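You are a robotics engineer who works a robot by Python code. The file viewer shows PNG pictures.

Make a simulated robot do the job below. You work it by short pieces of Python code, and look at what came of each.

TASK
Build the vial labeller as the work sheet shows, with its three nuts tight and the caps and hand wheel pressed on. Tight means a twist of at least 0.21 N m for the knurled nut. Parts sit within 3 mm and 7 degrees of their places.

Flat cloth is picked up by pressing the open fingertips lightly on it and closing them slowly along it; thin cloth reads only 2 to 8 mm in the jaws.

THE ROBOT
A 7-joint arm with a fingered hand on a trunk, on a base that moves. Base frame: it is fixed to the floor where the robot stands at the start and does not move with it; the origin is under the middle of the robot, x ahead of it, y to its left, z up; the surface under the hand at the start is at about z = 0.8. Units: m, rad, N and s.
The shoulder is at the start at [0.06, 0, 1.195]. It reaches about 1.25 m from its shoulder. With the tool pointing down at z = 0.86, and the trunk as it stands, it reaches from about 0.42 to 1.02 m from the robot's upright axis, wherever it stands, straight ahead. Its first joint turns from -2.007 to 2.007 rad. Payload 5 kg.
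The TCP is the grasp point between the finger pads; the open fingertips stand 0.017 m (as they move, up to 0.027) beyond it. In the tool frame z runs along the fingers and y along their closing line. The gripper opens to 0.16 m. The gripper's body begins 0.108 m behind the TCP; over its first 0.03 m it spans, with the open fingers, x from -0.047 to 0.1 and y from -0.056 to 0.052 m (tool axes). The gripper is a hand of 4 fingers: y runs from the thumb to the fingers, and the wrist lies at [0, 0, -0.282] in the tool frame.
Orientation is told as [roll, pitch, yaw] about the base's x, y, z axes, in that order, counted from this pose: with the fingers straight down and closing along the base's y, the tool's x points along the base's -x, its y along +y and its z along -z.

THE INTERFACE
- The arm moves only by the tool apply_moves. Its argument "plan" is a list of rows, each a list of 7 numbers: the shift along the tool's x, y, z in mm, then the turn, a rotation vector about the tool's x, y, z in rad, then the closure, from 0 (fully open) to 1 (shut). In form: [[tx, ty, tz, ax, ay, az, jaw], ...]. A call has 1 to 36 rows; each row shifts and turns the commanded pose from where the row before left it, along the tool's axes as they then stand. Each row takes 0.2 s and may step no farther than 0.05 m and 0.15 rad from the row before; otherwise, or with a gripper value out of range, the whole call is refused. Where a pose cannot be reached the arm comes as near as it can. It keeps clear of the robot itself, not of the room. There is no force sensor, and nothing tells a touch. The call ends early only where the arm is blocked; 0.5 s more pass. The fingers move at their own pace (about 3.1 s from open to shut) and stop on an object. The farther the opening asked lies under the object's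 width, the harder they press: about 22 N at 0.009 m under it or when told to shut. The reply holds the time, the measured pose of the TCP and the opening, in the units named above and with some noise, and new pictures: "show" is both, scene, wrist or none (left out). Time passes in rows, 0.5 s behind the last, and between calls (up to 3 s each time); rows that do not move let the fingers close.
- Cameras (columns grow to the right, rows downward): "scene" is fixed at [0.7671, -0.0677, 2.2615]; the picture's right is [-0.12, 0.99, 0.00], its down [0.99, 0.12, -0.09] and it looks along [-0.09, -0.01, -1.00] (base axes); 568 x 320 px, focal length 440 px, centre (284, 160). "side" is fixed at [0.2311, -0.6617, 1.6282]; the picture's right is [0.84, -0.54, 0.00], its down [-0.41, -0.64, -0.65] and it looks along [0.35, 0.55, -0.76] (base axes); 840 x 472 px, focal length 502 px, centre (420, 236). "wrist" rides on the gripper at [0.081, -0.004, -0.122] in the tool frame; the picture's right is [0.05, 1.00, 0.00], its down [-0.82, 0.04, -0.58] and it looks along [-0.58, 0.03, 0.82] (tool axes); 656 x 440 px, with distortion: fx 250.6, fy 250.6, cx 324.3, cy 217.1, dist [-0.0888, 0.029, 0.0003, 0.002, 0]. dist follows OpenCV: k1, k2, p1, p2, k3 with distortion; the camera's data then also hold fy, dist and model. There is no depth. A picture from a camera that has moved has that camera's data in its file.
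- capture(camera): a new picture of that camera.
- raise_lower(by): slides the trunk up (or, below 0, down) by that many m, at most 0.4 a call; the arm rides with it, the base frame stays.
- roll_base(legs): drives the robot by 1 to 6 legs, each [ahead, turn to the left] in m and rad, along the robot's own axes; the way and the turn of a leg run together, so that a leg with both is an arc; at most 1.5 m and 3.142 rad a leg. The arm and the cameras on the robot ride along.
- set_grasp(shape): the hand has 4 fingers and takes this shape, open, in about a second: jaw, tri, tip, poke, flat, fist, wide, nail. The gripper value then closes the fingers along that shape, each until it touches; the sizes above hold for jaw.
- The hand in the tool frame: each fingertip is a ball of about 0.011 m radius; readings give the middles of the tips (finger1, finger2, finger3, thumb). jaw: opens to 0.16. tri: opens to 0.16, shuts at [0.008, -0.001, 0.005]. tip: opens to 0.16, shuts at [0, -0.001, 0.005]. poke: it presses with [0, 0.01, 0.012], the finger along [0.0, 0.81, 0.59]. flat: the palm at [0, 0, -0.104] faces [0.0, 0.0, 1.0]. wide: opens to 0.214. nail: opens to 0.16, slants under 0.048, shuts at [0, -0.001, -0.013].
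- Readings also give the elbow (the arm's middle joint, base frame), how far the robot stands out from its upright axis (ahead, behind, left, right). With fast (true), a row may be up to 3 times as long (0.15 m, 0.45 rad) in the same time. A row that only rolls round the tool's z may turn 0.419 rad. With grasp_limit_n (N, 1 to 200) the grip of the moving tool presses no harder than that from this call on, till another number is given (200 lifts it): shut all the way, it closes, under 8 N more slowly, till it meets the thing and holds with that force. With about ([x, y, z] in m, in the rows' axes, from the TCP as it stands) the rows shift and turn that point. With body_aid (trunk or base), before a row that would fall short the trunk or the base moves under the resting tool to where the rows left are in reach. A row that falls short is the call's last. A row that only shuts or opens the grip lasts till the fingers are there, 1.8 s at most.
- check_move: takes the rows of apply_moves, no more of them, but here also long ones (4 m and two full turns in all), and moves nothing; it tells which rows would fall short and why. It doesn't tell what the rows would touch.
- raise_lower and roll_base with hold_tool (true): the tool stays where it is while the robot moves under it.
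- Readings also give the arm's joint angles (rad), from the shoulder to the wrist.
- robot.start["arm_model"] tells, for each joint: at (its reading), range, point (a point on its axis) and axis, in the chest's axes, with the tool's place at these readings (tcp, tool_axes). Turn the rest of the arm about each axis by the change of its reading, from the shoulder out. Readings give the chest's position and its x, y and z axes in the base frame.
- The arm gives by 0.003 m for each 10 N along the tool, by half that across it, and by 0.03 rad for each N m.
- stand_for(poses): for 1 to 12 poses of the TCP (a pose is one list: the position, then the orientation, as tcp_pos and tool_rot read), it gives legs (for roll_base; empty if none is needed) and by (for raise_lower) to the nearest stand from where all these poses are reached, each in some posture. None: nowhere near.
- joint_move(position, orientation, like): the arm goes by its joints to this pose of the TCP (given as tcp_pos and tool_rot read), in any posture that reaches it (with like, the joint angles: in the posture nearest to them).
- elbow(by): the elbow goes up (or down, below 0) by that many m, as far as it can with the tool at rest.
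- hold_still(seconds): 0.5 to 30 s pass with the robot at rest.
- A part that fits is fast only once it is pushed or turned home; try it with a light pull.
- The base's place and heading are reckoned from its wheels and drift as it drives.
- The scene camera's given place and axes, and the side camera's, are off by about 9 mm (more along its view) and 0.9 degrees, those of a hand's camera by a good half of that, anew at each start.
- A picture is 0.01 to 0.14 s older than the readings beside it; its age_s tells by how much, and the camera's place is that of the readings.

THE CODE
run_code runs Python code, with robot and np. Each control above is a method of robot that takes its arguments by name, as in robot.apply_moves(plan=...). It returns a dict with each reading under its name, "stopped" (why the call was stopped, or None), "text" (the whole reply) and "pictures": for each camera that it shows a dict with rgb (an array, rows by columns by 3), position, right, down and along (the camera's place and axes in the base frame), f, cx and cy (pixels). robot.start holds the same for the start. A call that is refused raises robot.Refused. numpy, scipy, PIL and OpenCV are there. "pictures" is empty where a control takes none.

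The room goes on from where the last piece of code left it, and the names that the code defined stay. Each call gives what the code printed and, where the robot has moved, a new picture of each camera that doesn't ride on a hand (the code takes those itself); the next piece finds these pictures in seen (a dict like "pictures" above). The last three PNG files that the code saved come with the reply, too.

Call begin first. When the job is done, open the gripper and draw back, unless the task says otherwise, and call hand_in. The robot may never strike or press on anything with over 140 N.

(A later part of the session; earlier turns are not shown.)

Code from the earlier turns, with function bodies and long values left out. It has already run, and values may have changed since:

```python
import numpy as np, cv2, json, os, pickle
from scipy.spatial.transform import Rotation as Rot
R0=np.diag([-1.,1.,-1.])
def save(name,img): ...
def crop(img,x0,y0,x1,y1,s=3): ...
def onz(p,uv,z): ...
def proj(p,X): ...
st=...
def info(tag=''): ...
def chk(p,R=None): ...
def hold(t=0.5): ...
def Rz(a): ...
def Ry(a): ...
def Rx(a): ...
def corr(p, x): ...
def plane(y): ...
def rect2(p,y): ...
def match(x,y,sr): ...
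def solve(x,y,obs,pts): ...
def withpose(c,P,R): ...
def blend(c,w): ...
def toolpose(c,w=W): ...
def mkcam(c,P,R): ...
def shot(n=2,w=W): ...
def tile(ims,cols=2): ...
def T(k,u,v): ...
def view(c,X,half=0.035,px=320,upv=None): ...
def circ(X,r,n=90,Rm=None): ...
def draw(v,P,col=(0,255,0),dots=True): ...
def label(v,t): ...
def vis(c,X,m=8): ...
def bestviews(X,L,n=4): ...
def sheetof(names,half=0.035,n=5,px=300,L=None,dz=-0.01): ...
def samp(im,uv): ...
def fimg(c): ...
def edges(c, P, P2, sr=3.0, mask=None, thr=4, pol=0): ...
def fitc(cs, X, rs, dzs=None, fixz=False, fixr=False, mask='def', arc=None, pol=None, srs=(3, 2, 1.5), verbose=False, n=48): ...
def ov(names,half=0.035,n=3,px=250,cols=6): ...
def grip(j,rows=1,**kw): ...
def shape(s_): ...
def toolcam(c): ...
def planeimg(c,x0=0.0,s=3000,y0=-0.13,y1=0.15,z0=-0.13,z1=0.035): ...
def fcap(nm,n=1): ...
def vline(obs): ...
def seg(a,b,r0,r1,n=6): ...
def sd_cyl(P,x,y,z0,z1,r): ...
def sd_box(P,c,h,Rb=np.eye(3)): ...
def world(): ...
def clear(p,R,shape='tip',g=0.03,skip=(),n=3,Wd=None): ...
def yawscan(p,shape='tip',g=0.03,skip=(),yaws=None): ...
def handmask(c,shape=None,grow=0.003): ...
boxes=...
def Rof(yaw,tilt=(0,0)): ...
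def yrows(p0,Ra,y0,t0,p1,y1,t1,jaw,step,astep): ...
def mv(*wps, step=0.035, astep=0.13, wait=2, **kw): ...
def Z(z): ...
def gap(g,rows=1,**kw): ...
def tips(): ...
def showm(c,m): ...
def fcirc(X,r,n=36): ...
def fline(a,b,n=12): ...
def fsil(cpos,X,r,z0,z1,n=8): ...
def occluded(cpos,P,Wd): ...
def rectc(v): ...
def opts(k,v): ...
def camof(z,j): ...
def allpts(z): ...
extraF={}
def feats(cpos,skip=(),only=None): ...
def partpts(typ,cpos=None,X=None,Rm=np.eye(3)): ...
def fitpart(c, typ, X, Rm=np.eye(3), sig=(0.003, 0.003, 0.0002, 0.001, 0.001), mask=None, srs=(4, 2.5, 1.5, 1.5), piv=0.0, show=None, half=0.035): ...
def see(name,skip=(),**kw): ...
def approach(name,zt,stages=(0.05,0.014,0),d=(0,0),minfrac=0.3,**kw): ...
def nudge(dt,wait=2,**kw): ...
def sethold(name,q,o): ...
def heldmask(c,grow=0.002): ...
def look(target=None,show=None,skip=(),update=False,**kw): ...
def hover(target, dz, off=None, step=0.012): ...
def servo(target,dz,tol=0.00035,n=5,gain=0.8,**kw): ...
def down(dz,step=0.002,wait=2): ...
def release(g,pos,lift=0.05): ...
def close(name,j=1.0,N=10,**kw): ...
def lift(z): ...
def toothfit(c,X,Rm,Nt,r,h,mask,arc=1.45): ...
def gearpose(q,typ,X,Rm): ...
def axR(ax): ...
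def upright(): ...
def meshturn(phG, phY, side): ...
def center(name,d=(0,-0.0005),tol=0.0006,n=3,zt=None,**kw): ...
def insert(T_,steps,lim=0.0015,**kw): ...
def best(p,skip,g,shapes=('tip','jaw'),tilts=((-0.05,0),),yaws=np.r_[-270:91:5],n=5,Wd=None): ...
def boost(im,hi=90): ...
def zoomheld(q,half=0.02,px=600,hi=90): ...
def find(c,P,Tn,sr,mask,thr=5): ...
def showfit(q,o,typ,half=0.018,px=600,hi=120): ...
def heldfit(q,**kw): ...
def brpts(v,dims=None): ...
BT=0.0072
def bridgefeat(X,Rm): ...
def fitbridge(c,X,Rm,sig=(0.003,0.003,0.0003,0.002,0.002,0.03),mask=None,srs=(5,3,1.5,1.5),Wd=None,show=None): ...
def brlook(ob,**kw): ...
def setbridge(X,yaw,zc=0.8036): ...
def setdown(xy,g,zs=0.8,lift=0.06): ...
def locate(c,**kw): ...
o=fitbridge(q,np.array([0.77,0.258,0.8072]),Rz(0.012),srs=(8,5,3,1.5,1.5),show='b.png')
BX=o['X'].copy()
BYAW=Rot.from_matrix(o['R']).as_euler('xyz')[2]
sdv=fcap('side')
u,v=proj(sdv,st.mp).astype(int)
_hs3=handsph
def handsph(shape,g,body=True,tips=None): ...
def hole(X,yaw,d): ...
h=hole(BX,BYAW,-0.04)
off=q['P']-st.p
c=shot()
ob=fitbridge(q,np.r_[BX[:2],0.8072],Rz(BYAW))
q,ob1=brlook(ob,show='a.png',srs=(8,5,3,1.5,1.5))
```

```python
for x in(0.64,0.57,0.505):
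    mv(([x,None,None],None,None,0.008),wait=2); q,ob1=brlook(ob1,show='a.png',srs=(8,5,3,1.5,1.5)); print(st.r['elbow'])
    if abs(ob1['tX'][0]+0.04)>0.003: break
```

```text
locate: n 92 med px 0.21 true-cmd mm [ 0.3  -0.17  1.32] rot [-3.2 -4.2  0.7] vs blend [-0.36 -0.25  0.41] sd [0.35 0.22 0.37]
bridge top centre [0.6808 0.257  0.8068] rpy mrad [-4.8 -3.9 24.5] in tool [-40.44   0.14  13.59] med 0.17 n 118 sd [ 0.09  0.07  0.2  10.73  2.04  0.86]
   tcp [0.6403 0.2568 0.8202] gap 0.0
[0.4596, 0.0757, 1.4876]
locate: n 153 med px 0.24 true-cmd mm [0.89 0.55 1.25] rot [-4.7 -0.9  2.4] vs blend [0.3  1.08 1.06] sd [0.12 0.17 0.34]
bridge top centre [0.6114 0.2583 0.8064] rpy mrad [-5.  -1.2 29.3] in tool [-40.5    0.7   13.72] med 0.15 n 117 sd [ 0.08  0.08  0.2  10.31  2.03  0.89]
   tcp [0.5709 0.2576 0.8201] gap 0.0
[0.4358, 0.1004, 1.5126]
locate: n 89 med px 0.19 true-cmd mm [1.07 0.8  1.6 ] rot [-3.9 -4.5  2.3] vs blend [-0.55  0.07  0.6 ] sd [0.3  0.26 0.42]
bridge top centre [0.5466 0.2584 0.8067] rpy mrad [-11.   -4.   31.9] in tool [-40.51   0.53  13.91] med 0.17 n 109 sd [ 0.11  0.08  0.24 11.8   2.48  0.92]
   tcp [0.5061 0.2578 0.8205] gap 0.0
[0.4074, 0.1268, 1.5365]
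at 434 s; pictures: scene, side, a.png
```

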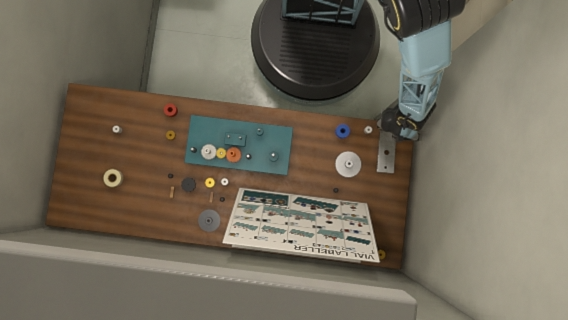

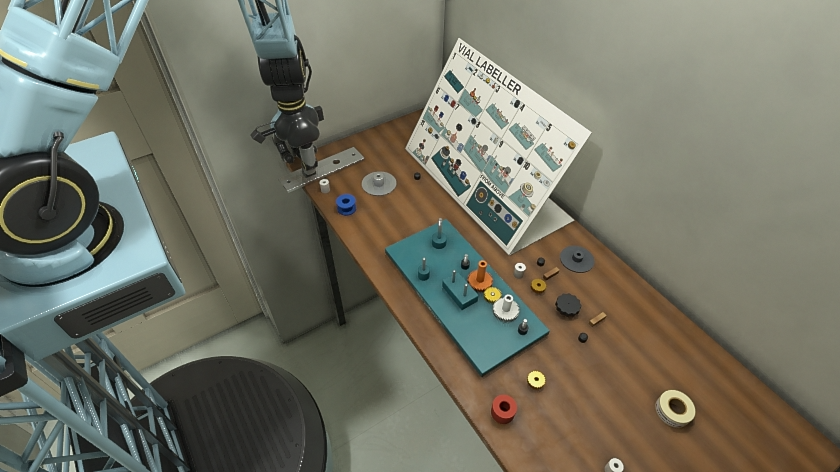

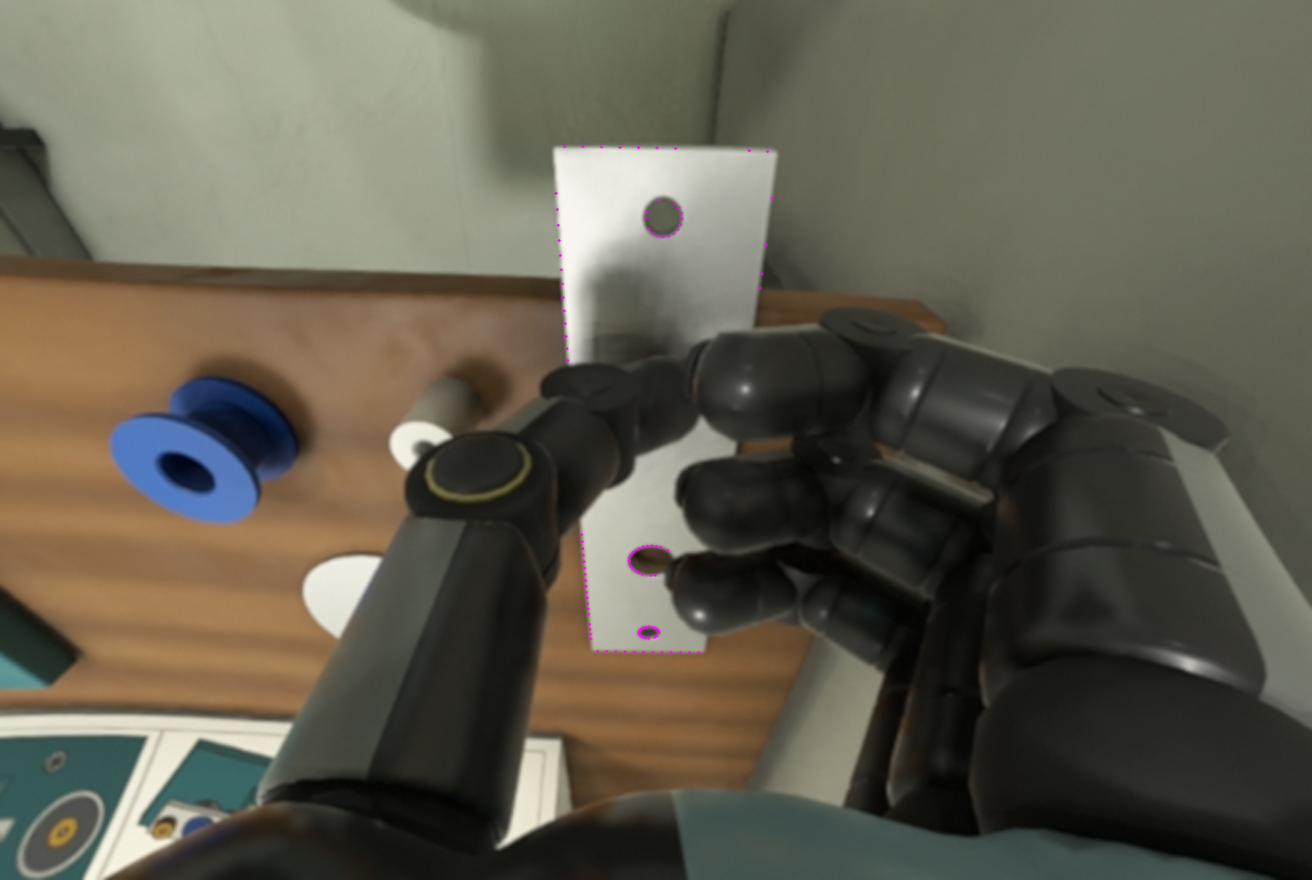

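```python
print('edge',onz(q,[(250,146),(150,141.5),(50,138.5),(390,162)],0.8))
h=ob1['X']-0.04*ob1['R'][:,0]; BX=ob1['X'].copy(); BYAW=Rot.from_matrix(ob1['R']).as_euler('xyz')[2]
mv((Z(0.84),None,None,0.005),wait=1)
h=hole(BX,BYAW,0.04); mv(([h[0]-0.04,h[1],0.86],),wait=3); c=shot(); q=locate(c,near=0.25)
o=fitbridge(q,np.r_[BX[:2],0.8072],Rz(BYAW),show='b.png'); BX=o['X'].copy(); BYAW=Rot.from_matrix(o['R']).as_euler('xyz')[2]; setbridge(BX,BYAW)
P,Tn=fline([0.483,0.05,0.8],[0.483,0.22,0.8],30); e,n,ok=find(q,P,Tn,4,handmask(q)); E_=onz(q,e[ok],0.8); print(np.round(E_[:,0],4))
```

```text
edge [[0.481  0.2094 0.8   ]
 [0.4803 0.1485 0.8   ]
 [0.4807 0.0855 0.8   ]
 [0.4865 0.2933 0.8   ]]
locate: n 143 med px 0.20 true-cmd mm [-0.12  0.7  -1.04] rot [-2.1 -0.3  1.8] vs blend [0.1  0.46 0.14] sd [0.2  0.17 0.45]
bridge top centre [0.5458 0.2583 0.8072] rpy mrad [-0.  -2.2 35.1] in tool [ 0.75 -1.93 51.75] med 0.24 n 126 sd [0.09 0.08 0.18 1.99 1.56 1.24]
[0.4808 0.4809 0.4809 0.4808 0.4809 0.481  0.4808 0.4809 0.4807 0.481  0.4809 0.4812 0.4811 0.481  0.481  0.4809 0.4811 0.481  0.4809 0.481  0.481 ]
at 436 s; pictures: scene, side, b.png
```

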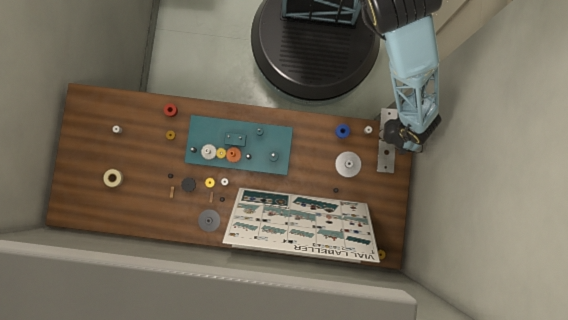

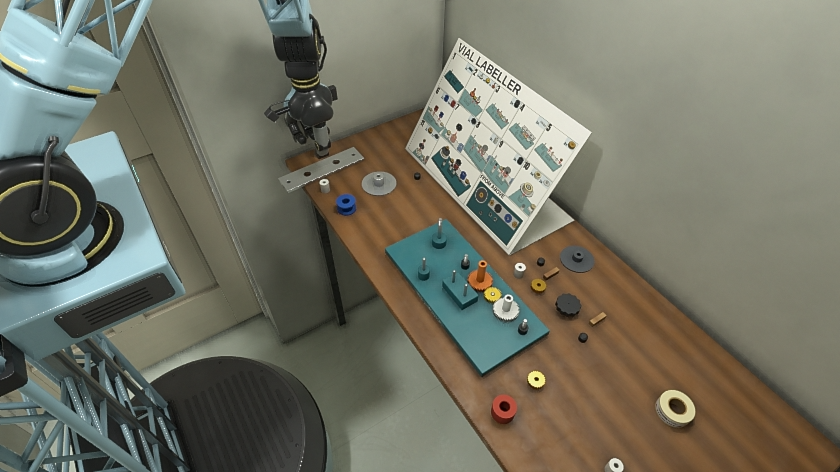

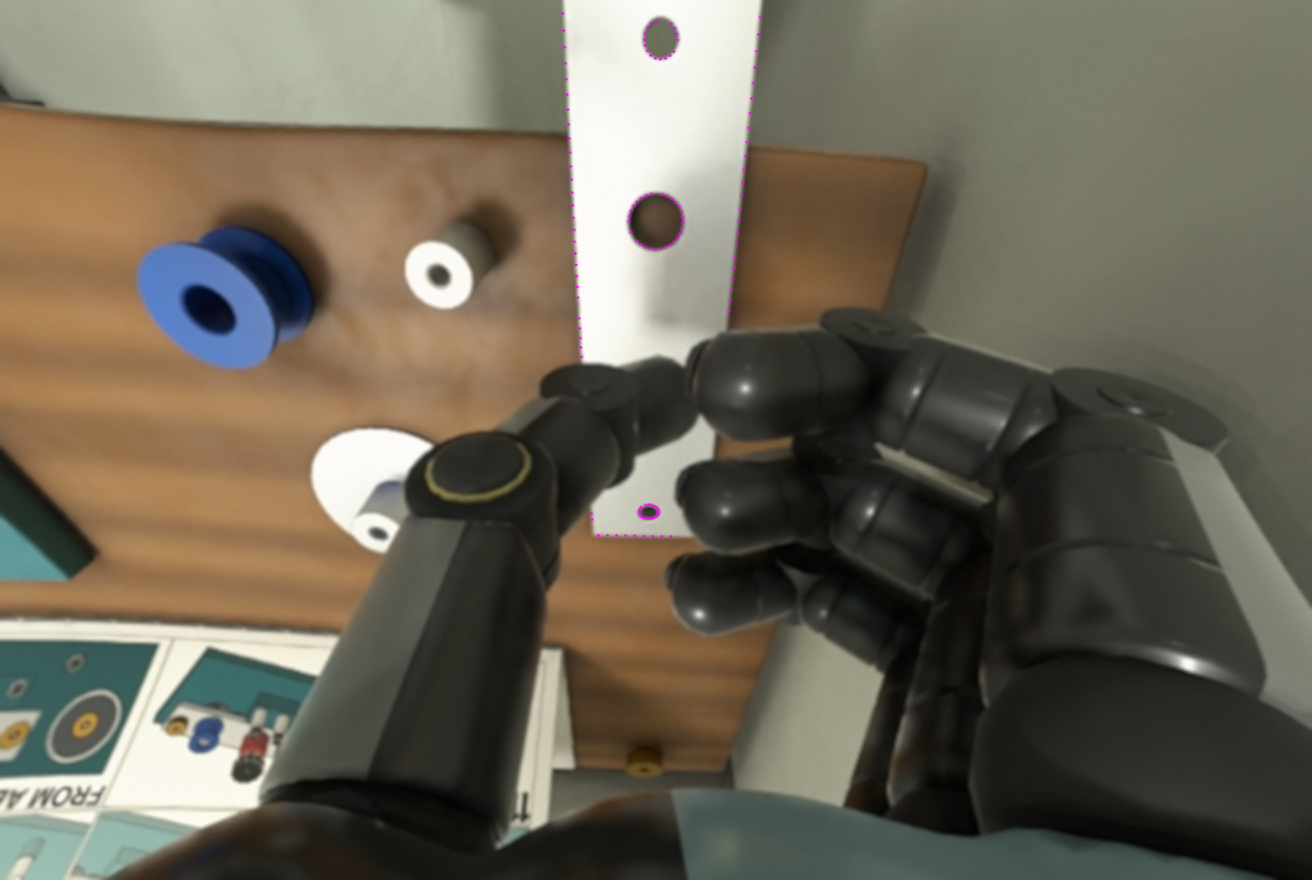

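```python
extraF['edge']=fline([0.4809,-0.6,0.8],[0.4809,0.34,0.8],200)
h=hole(BX,BYAW,0.04)
mv(([h[0],h[1],0.835],None,None,0.015),wait=3); c=shot(); q=locate(c); off=q['P']-st.p
mv((np.array([h[0],h[1],0.8188])-off,None,None,0.004),wait=3); c=shot(); q=locate(c); print(q['P'],st.p,tips())
extraF.pop('bridge'); boxes.pop('bridge')
ob=fitbridge(q,np.r_[BX[:2],0.8072],Rz(BYAW))
for d in(0.025,0.023):
    mv((st.p-[d,0.001,0],None,None,0.005),wait=2); q,ob=brlook(ob,show='a.png',srs=(8,5,3,1.5,1.5))
BX=ob['X'].copy(); BYAW=Rot.from_matrix(ob['R']).as_euler('xyz')[2]
mv((Z(0.83),None,None,0.003),(Z(0.87),None,None,0.015),wait=3); c=shot(); q=locate(c,near=0.25)
o=fitbridge(q,np.r_[BX[:2],0.8072],Rz(BYAW),show='b.png'); BX=o['X'].copy(); BYAW=Rot.from_matrix(o['R']).as_euler('xyz')[2]; setbridge(BX,BYAW)
```

```text
locate: n 240 med px 0.31 true-cmd mm [-0.02  0.16 -1.  ] rot [-2.1  1.9  2. ] vs blend [-0.16  0.24 -0.54] sd [0.09 0.07 0.15]
locate: n 218 med px 0.30 true-cmd mm [0.01 0.15 0.76] rot [-2.1  2.4  1.6] vs blend [-0.19  0.3   0.13] sd [0.09 0.07 0.14]
[0.5858 0.2597 0.8206] [0.5858 0.2596 0.8198] [[30.1, 14.2, -39.3], [0.0, 13.9, -39.4], [-29.8, 13.6, -39.9], [0.4, 0.9, 3.7]]
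bridge top centre [0.546  0.2583 0.8068] rpy mrad [-0.  -0.8 34. ] in tool [39.74 -1.3  13.82] med 0.20 n 76 sd [0.11 0.06 0.17 1.99 1.57 1.49]
locate: n 177 med px 0.29 true-cmd mm [-0.28  1.16  1.87] rot [-0.5  6.4  0.7] vs blend [-0.62  1.27  1.09] sd [0.11 0.12 0.28]
bridge top centre [0.5207 0.2586 0.808 ] rpy mrad [-0.7  0.5 38.7] in tool [39.7  -1.14 13.9 ] med 0.12 n 80 sd [ 0.1   0.09  0.22 15.72  2.68  1.54]
   tcp [0.5605 0.2597 0.8217] gap 0.0
locate: n 138 med px 0.23 true-cmd mm [0.75 1.12 1.15] rot [-0.8 -2.2  3. ] vs blend [0.01 0.78 1.  ] sd [0.19 0.17 0.35]
bridge top centre [0.4978 0.256  0.8069] rpy mrad [ 12.5 -17.6  43.9] in tool [40.71 -2.58 13.99] med 0.16 n 82 sd [ 0.1   0.08  0.21 15.8   3.02  1.43]
   tcp [0.5385 0.2587 0.821 ] gap 0.0
locate: n 173 med px 0.26 true-cmd mm [-0.42  0.06 -2.36] rot [-4.3 -6.2  3.6] vs blend [-0.72 -0.44 -1.66] sd [0.2  0.16 0.4 ]
bridge top centre [0.4988 0.2547 0.8069] rpy mrad [-0.  -0.3 42. ] in tool [38.93 -2.55 60.53] med 0.31 n 109 sd [0.1  0.06 0.21 1.99 1.88 1.7 ]
at 445 s; pictures: scene, side, a.png, b.png
```

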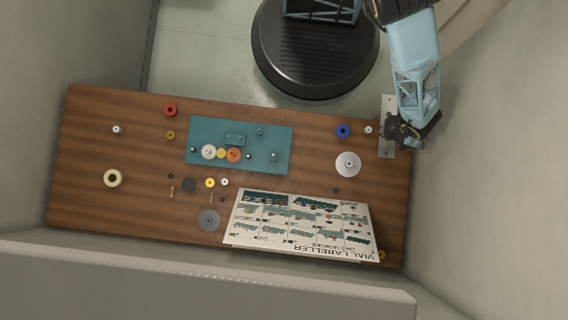

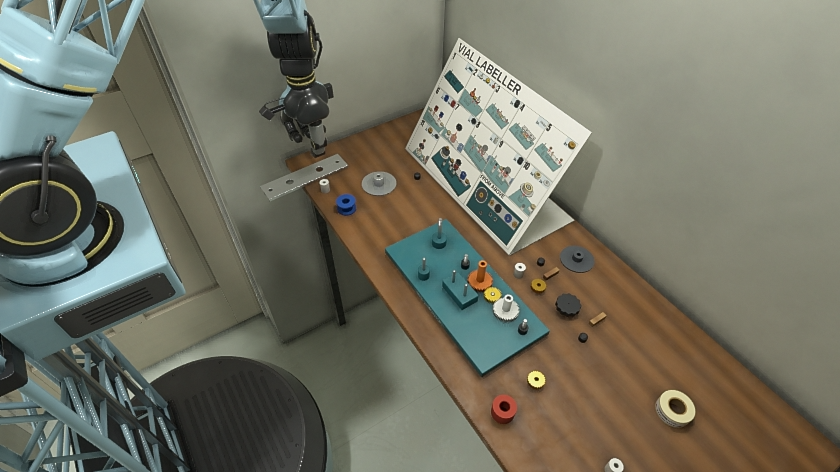

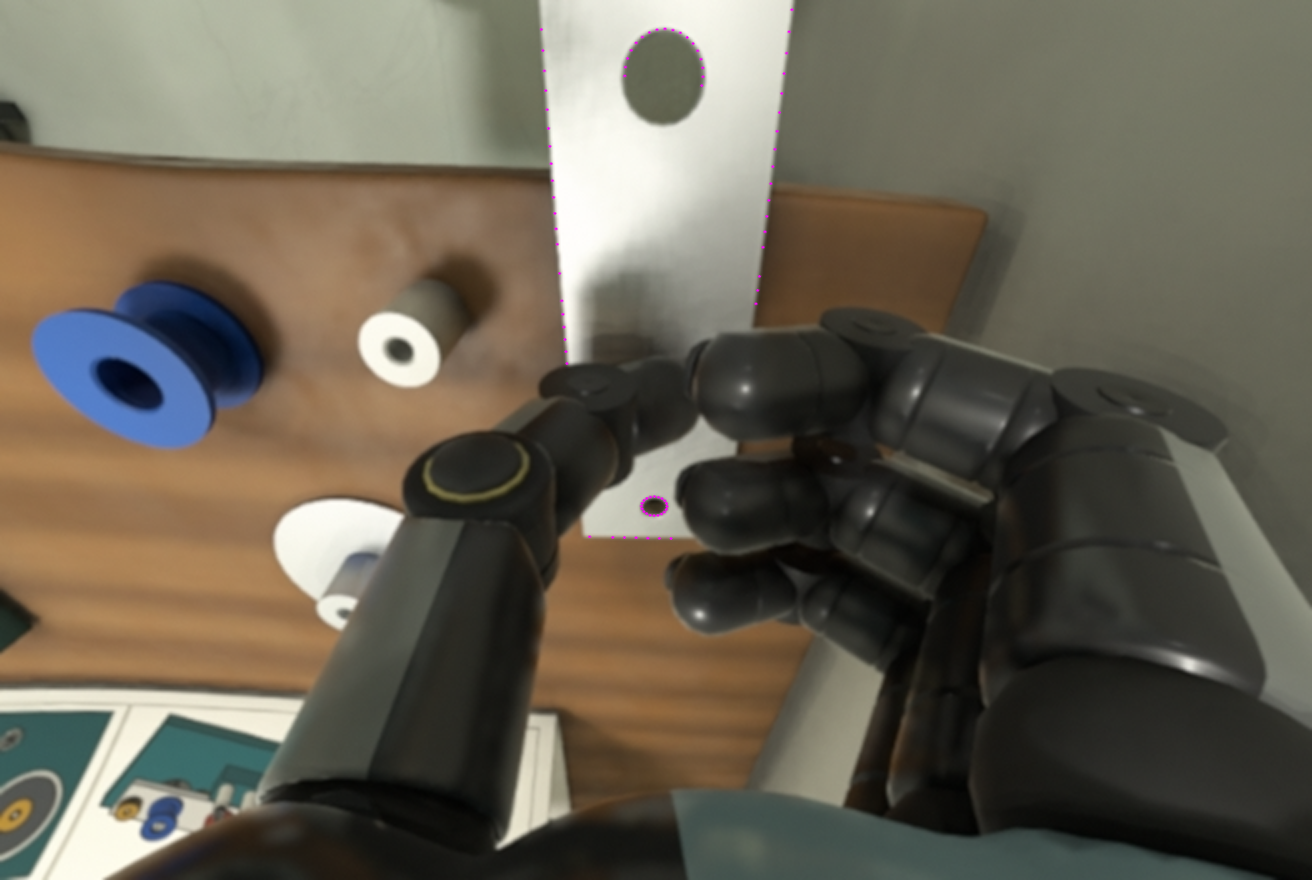

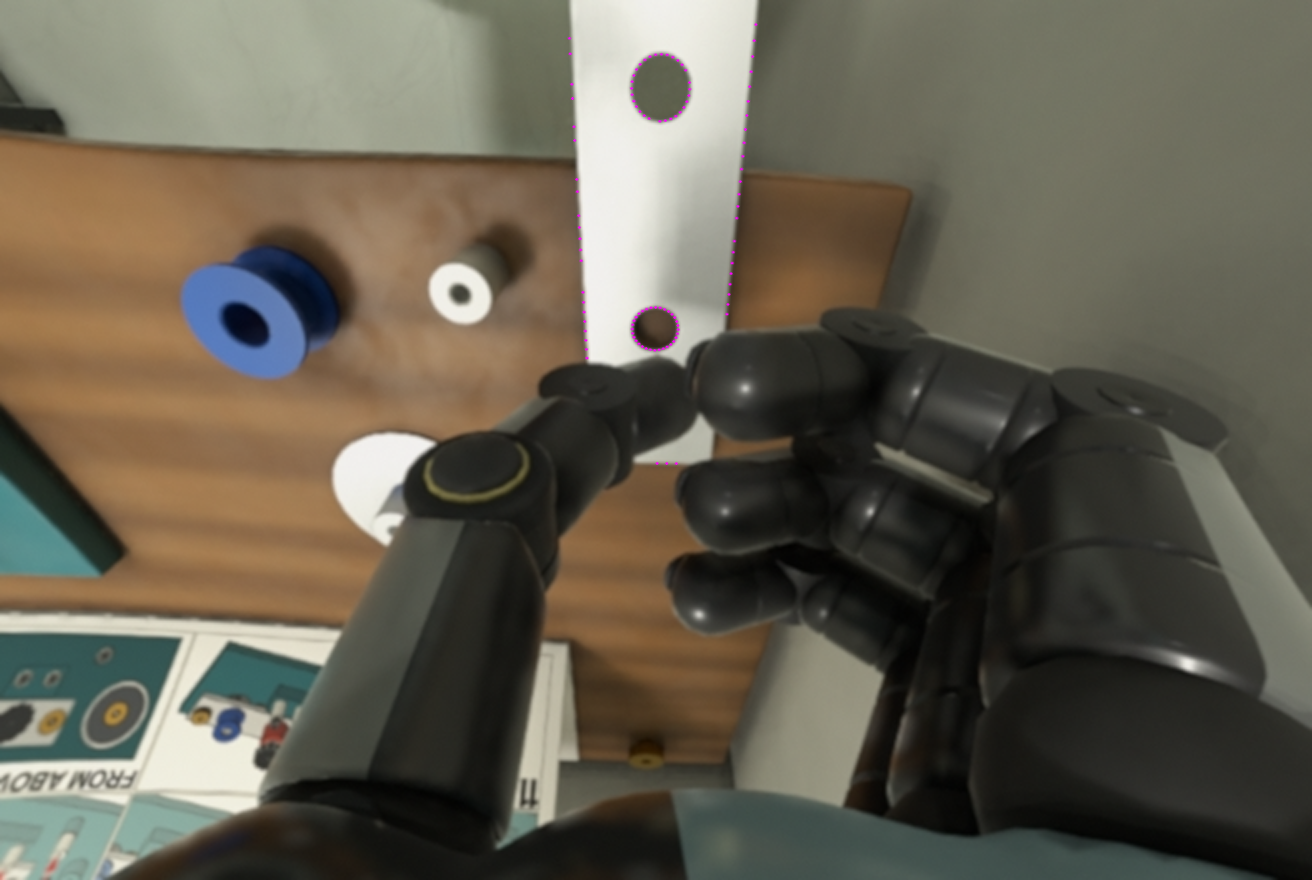

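```python
extraF.pop('edge')
mv(([0.52,0.19,0.92],),wait=1); shape('jaw'); gap(0.068,2); print(tips())
G=np.array([0.440,BX[1]-(BX[0]-0.440)*np.tan(BYAW),0.8087])
print(clear(G,Rof(BYAW,(-0.03,0)),'jaw',0.068,('bridge','table'),3))
print(chk(G+[0,0,0.05],Rof(BYAW,(-0.03,0))))
mv(([0.46,0.24,0.89],np.degrees(BYAW),(-0.03,0)),(G+[0,0,0.03],None,None,0.015),wait=3); c=shot(); q=locate(c,near=0.25,show='a.png'); off=q['P']-st.p; print(st.r['elbow'],st.r['joint angles'])
ob=fitbridge(q,np.r_[BX[:2],0.8072],Rz(BYAW))
mv((G-off,None,None,0.006),wait=3); c=shot(); q=locate(c,near=0.25); ob=fitbridge(q,np.r_[BX[:2],0.8072],Rz(BYAW),show='b.png'); print(q['P'],tips())
print('tips in plate frame mm',np.round((np.array(st.r['fingertips'])-ob['tX'])@ob['tR']*1e3,1).tolist())
```

```text
[[30.8, 44.1, 5.4], [-0.4, 43.8, 6.3], [-29.5, 44.1, 6.2], [0.2, -46.2, 3.9]]
[(22.4, 'wallL'), (53.6, 'rol1.0'), (89.5, 'blue.0')]
every row is in reach
fingertips at the last pose, as now bent (base frame): [[0.408, 0.295, 0.852], [0.438, 0.296, 0.852], [0.468, 0.298, 0.852], [0.442, 0.207, 0.852]]
locate: n 274 med px 0.17 true-cmd mm [-0.3   0.32 -1.52] rot [-2.1  1.8  1.1] vs blend [-0.25 -0.72 -0.78] sd [0.13 0.1  0.25]
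[0.3728, 0.1391, 1.5629] [-0.38, 0.661, 0.213, 2.332, -0.637, 0.182, -0.431]
bridge top centre [0.4989 0.2548 0.807 ] rpy mrad [-0.1 -1.2 41.8] in tool [-59.34  -1.16  30.06] med 0.14 n 211 sd [0.13 0.05 0.16 1.96 1.33 0.83]
locate: n 239 med px 0.16 true-cmd mm [-0.45 -0.15 -1.69] rot [-2.5  2.4  1.7] vs blend [-0.49 -0.71 -0.84] sd [0.11 0.07 0.2 ]
bridge top centre [0.4989 0.2547 0.8071] rpy mrad [-0.  -1.1 41.4] in tool [-59.08   0.37   1.3 ] med 0.14 n 213 sd [0.1  0.05 0.13 1.94 1.18 0.75]
[0.4399 0.2517 0.8085] [[30.8, 44.1, 5.4], [-0.4, 43.8, 6.3], [-30.1, 45.0, 6.5], [-0.1, -47.1, 3.8]]
tips in plate frame mm [[-90.0, 43.6, -2.6], [-58.8, 43.4, -3.6], [-29.1, 44.7, -3.9], [-58.9, -47.5, -3.6]]
at 454 s; pictures: scene, side, a.png, b.png
```

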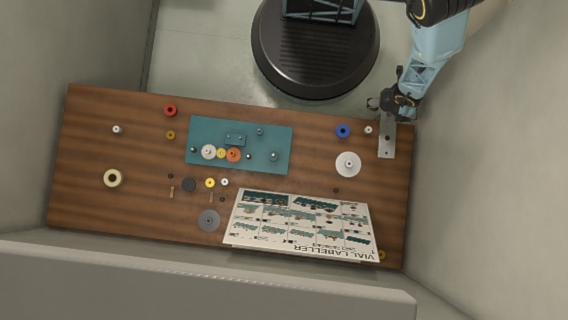

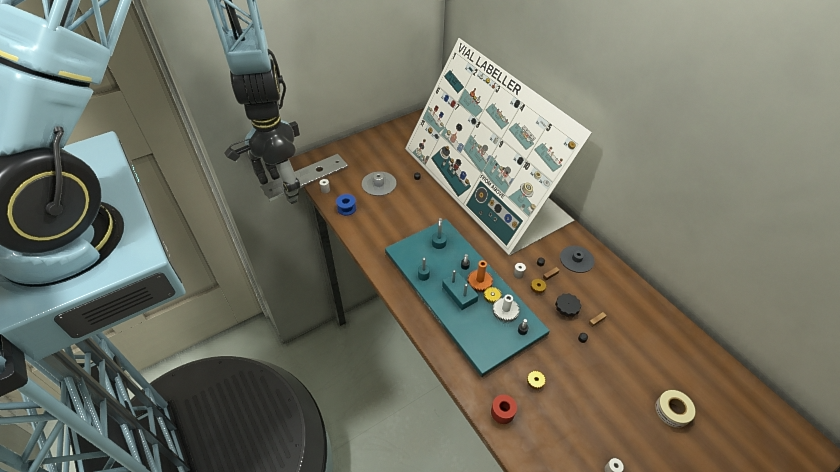

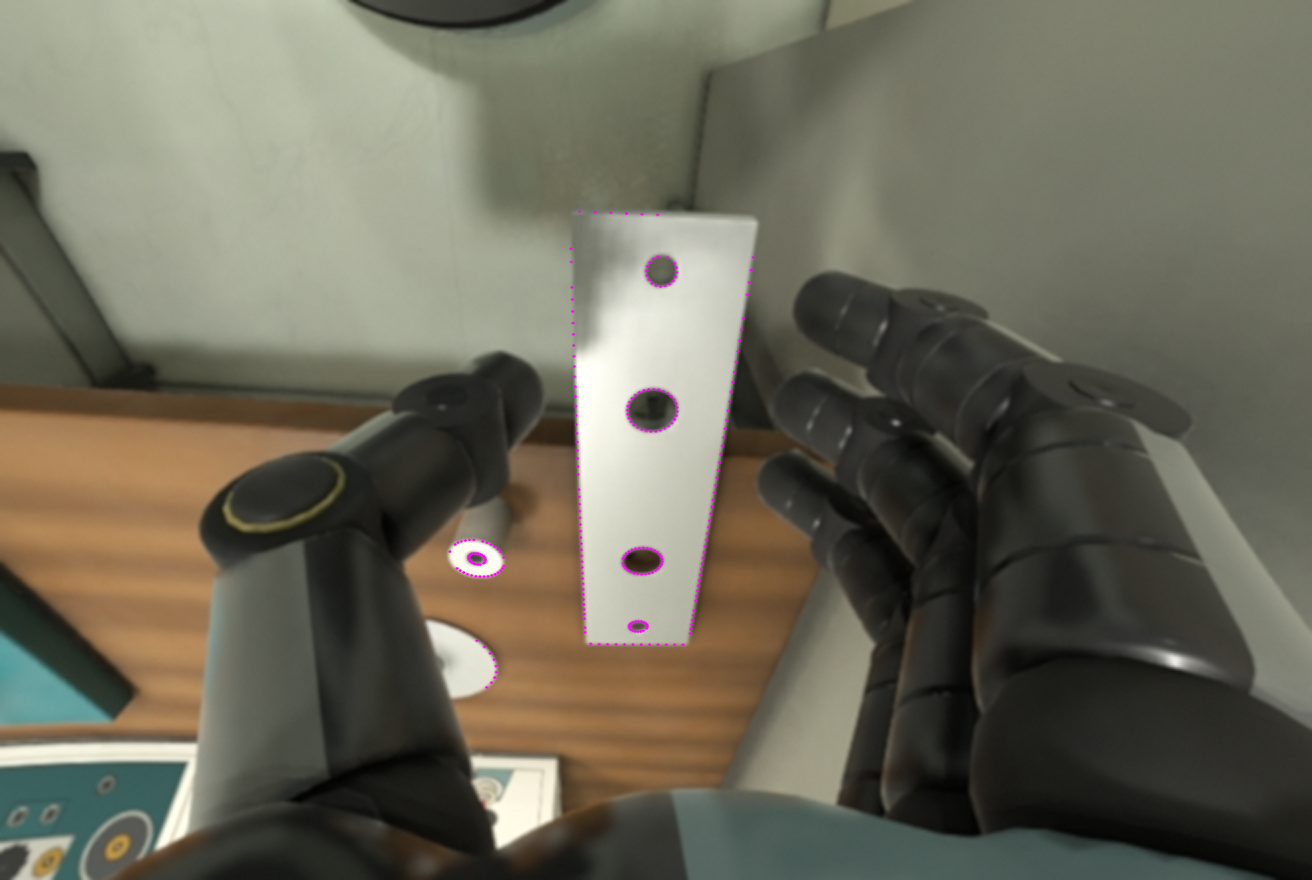

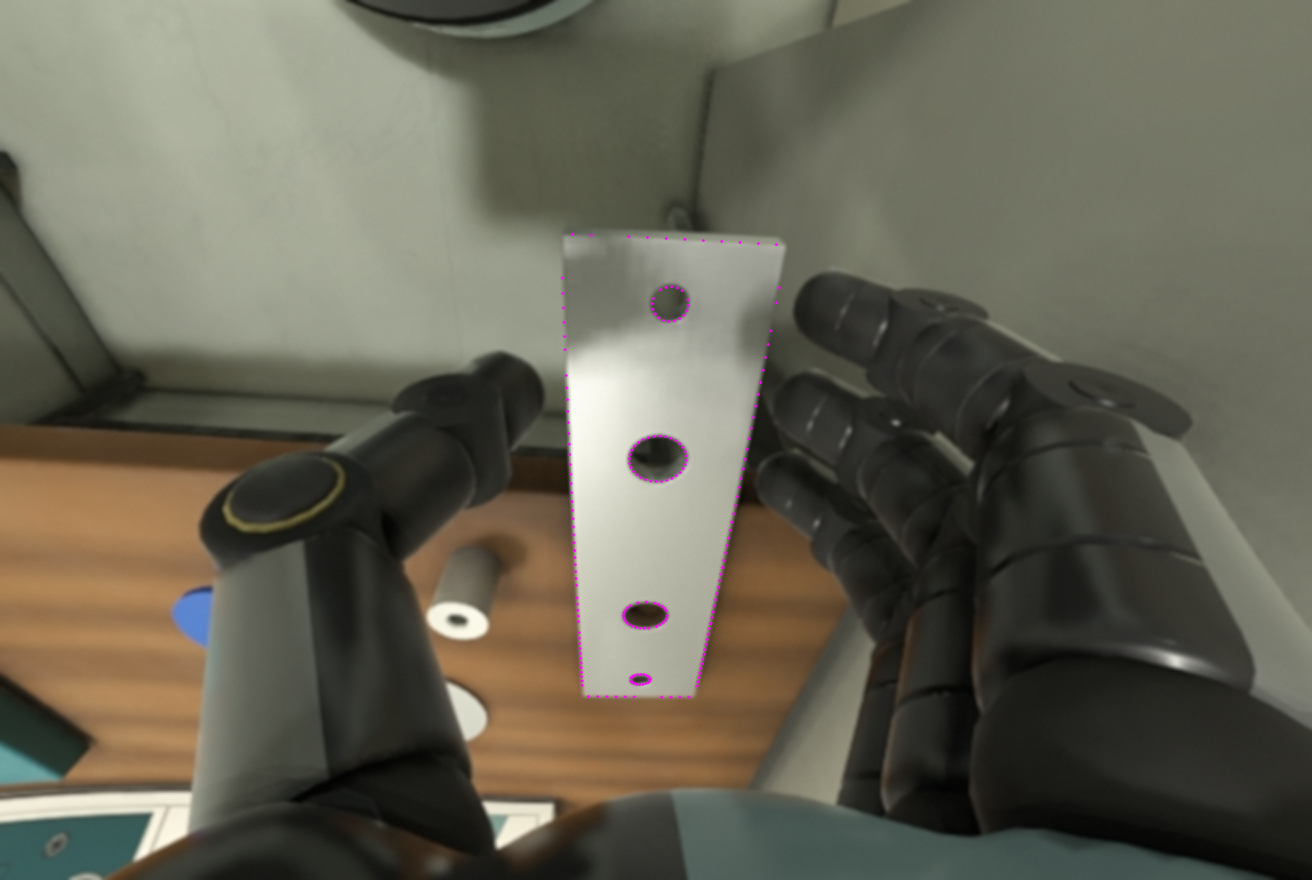

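```python
def tipsin(ob): print('tips in plate frame mm',np.round((np.array(st.r['fingertips'])-ob['tX'])@ob['tR']*1e3,1).tolist())
extraF.pop('bridge'); boxes.pop('bridge')
nudge([0,0.8,0.4],2)
gap(0.058,2); grip(1.0,2,grasp_limit_n=5); q,ob=brlook(ob); tipsin(ob)
grip(1.0,3,grasp_limit_n=200); q,ob=brlook(ob,show='a.png'); tipsin(ob)
```

```text
locate: n 34 med px 0.15 true-cmd mm [-0.62  0.71 -1.97] rot [-2.7  0.3 -1.2] vs blend [-0.54  0.31 -0.65] sd [0.49 0.32 0.43]
bridge top centre [0.4984 0.2558 0.8076] rpy mrad [-6.5 -2.6 36.3] in tool [-58.85  -0.03   0.27] med 0.14 n 190 sd [0.14 0.06 0.18 8.15 1.72 0.81]
   tcp [0.4396 0.2534 0.8079] gap 0.0507
tips in plate frame mm [[-89.0, 36.0, -3.7], [-58.6, 36.1, -4.4], [-28.8, 36.0, -4.5], [-58.5, -38.8, -5.6]]
locate: n 34 med px 0.12 true-cmd mm [-0.58  0.84 -1.96] rot [-2.5  0.1 -1.4] vs blend [-0.58  0.37 -0.65] sd [0.49 0.31 0.43]
bridge top centre [0.4985 0.2559 0.8076] rpy mrad [-7.1 -2.  35.4] in tool [-58.85  -0.01   0.22] med 0.13 n 190 sd [0.13 0.05 0.18 8.01 1.72 0.8 ]
   tcp [0.4397 0.2535 0.8079] gap 0.0486
tips in plate frame mm [[-88.2, 34.2, -4.2], [-59.1, 35.1, -4.5], [-29.1, 35.0, -5.0], [-58.4, -36.7, -4.7]]
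at 458 s; pictures: scene, side, a.png
```

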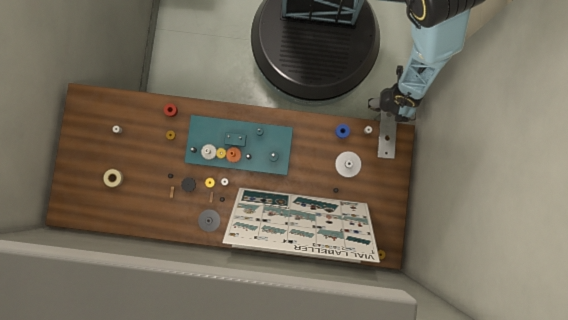

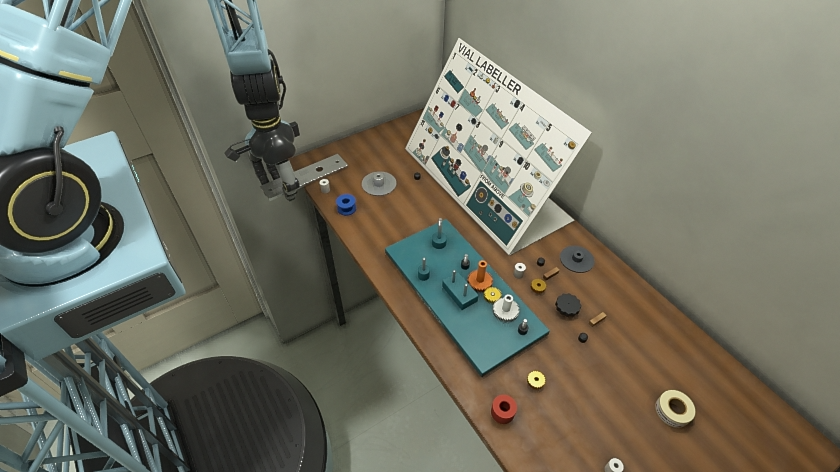

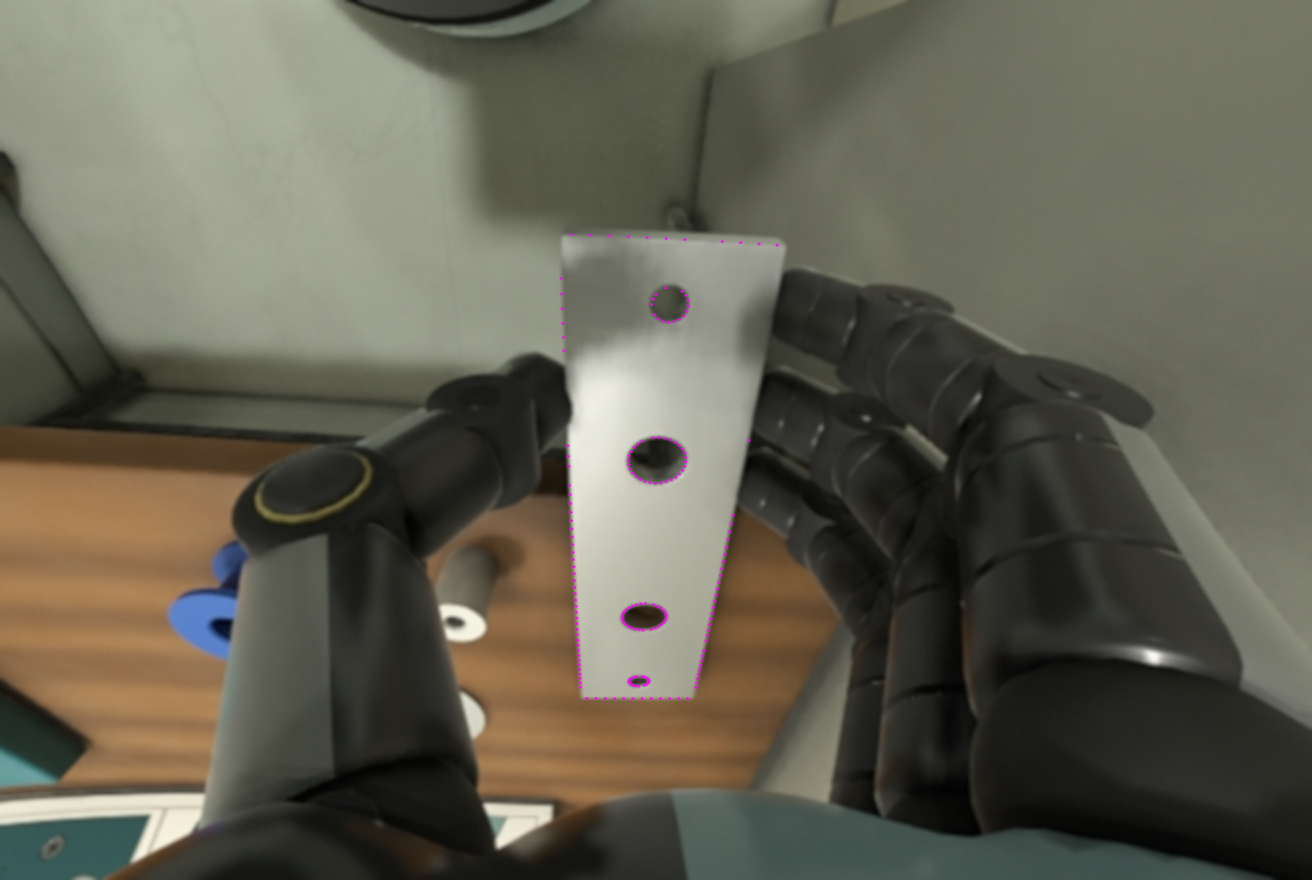

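```python
mv((st.p+[0,0,0.005],None,None,0.002),wait=3); q,ob=brlook(ob,show='a.png',srs=(8,5,3,1.5,1.5)); tipsin(ob); print(Rot.from_matrix(ob['tR']@R0).as_euler('xyz'))
```

```text
locate: n 32 med px 0.11 true-cmd mm [-0.4   1.46 -1.87] rot [-1.6 -1.9 -2. ] vs blend [-0.68  0.74 -0.79] sd [0.48 0.32 0.43]
bridge top centre [0.4988 0.2565 0.811 ] rpy mrad [-6.8 26.1 36.4] in tool [-59.01  -0.03   2.12] med 0.13 n 187 sd [0.14 0.06 0.19 7.95 1.7  0.85]
   tcp [0.4399 0.2542 0.813 ] gap 0.0485
tips in plate frame mm [[-88.2, 34.3, -4.9], [-59.1, 35.1, -4.4], [-28.8, 35.4, -4.4], [-58.5, -36.7, -4.6]]
[0.0352 0.0278 0.0043]
at 459 s; pictures: scene, side, a.png
```

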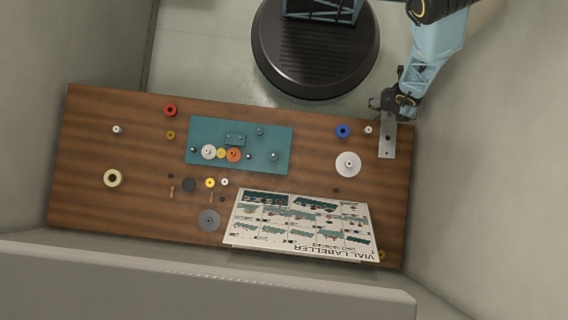

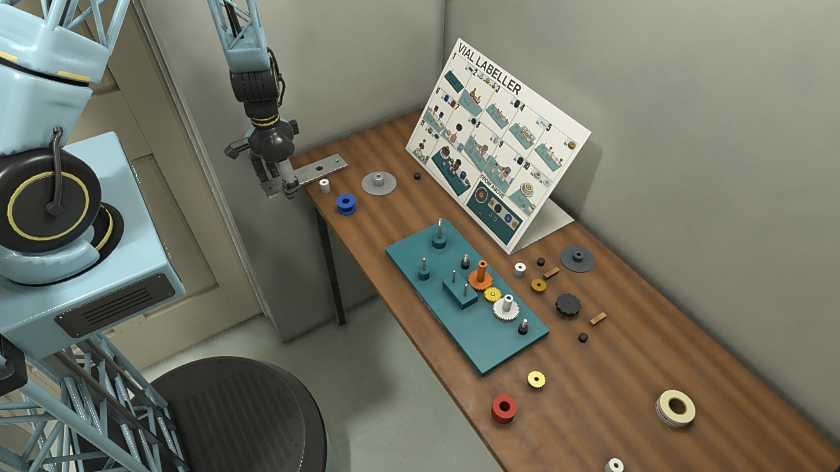

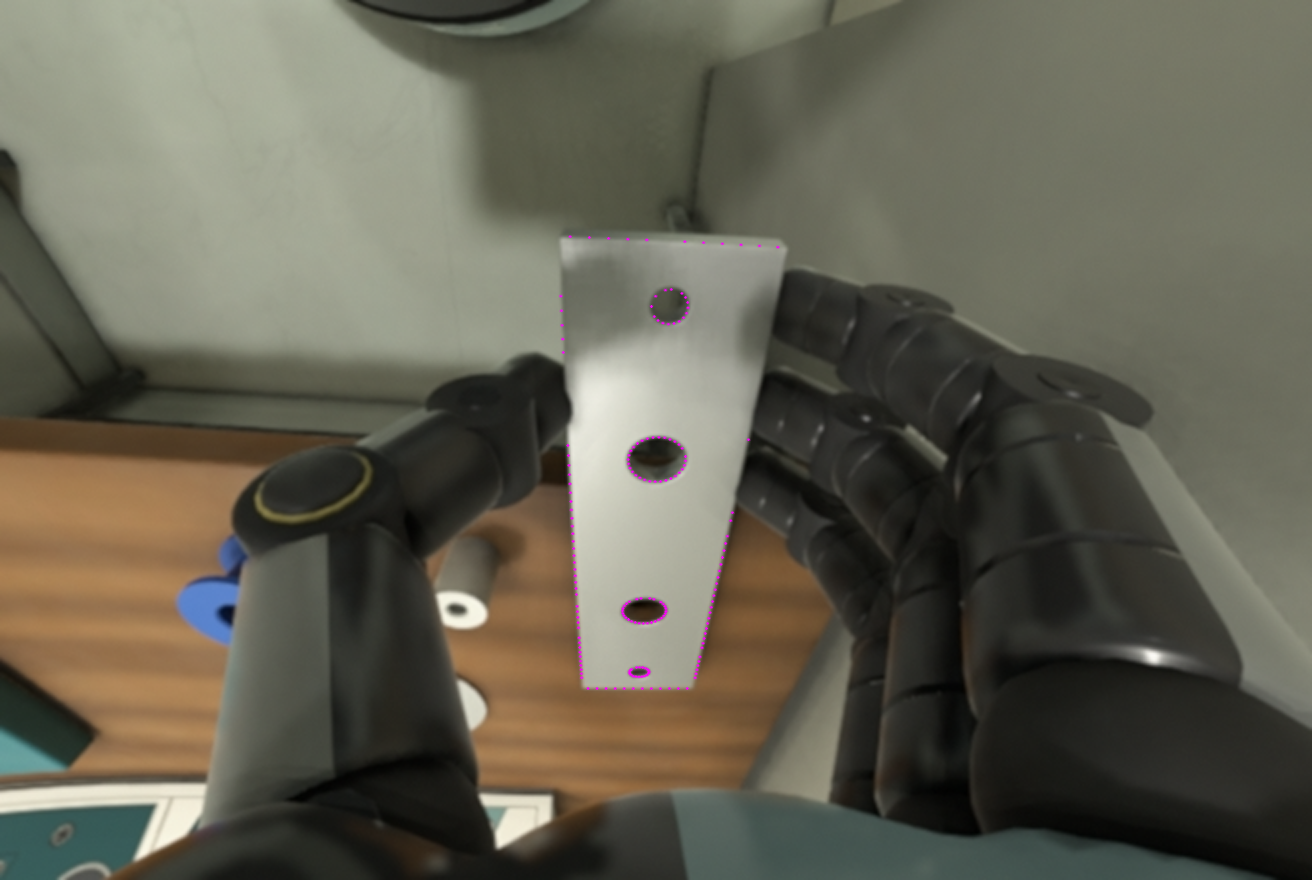

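```python
def brep(ob): print('   plate in tool rpy',Rot.from_matrix(ob['tR']@R0).as_euler('xyz'),'ends z',[round((ob['X']+ob['R']@[d,0,-BT])[2],4) for d in(-.106,.106)])
mv((st.p+[0,0,0.007],None,None,0.002),wait=3); q,ob=brlook(ob,show='a.png',srs=(10,6,3,1.5,1.5)); tipsin(ob); brep(ob)
```

```text
locate: n 41 med px 0.18 true-cmd mm [-0.4   0.86 -2.46] rot [-3.3 -0.9 -2.3] vs blend [-0.85  0.37 -0.69] sd [0.47 0.28 0.43]
bridge top centre [0.4988 0.2559 0.8173] rpy mrad [-7.7 27.6 36.2] in tool [-59.01  -0.03   2.13] med 0.13 n 190 sd [0.13 0.06 0.18 7.83 1.69 0.87]
   tcp [0.4399 0.2536 0.8194] gap 0.0485
tips in plate frame mm [[-88.2, 34.3, -5.0], [-59.1, 35.1, -4.4], [-28.8, 35.4, -4.5], [-58.5, -36.7, -4.6]]
   plate in tool rpy [0.0343 0.0283 0.0042] ends z [np.float64(0.813), np.float64(0.8072)]
at 461 s; pictures: scene, side, a.png
```

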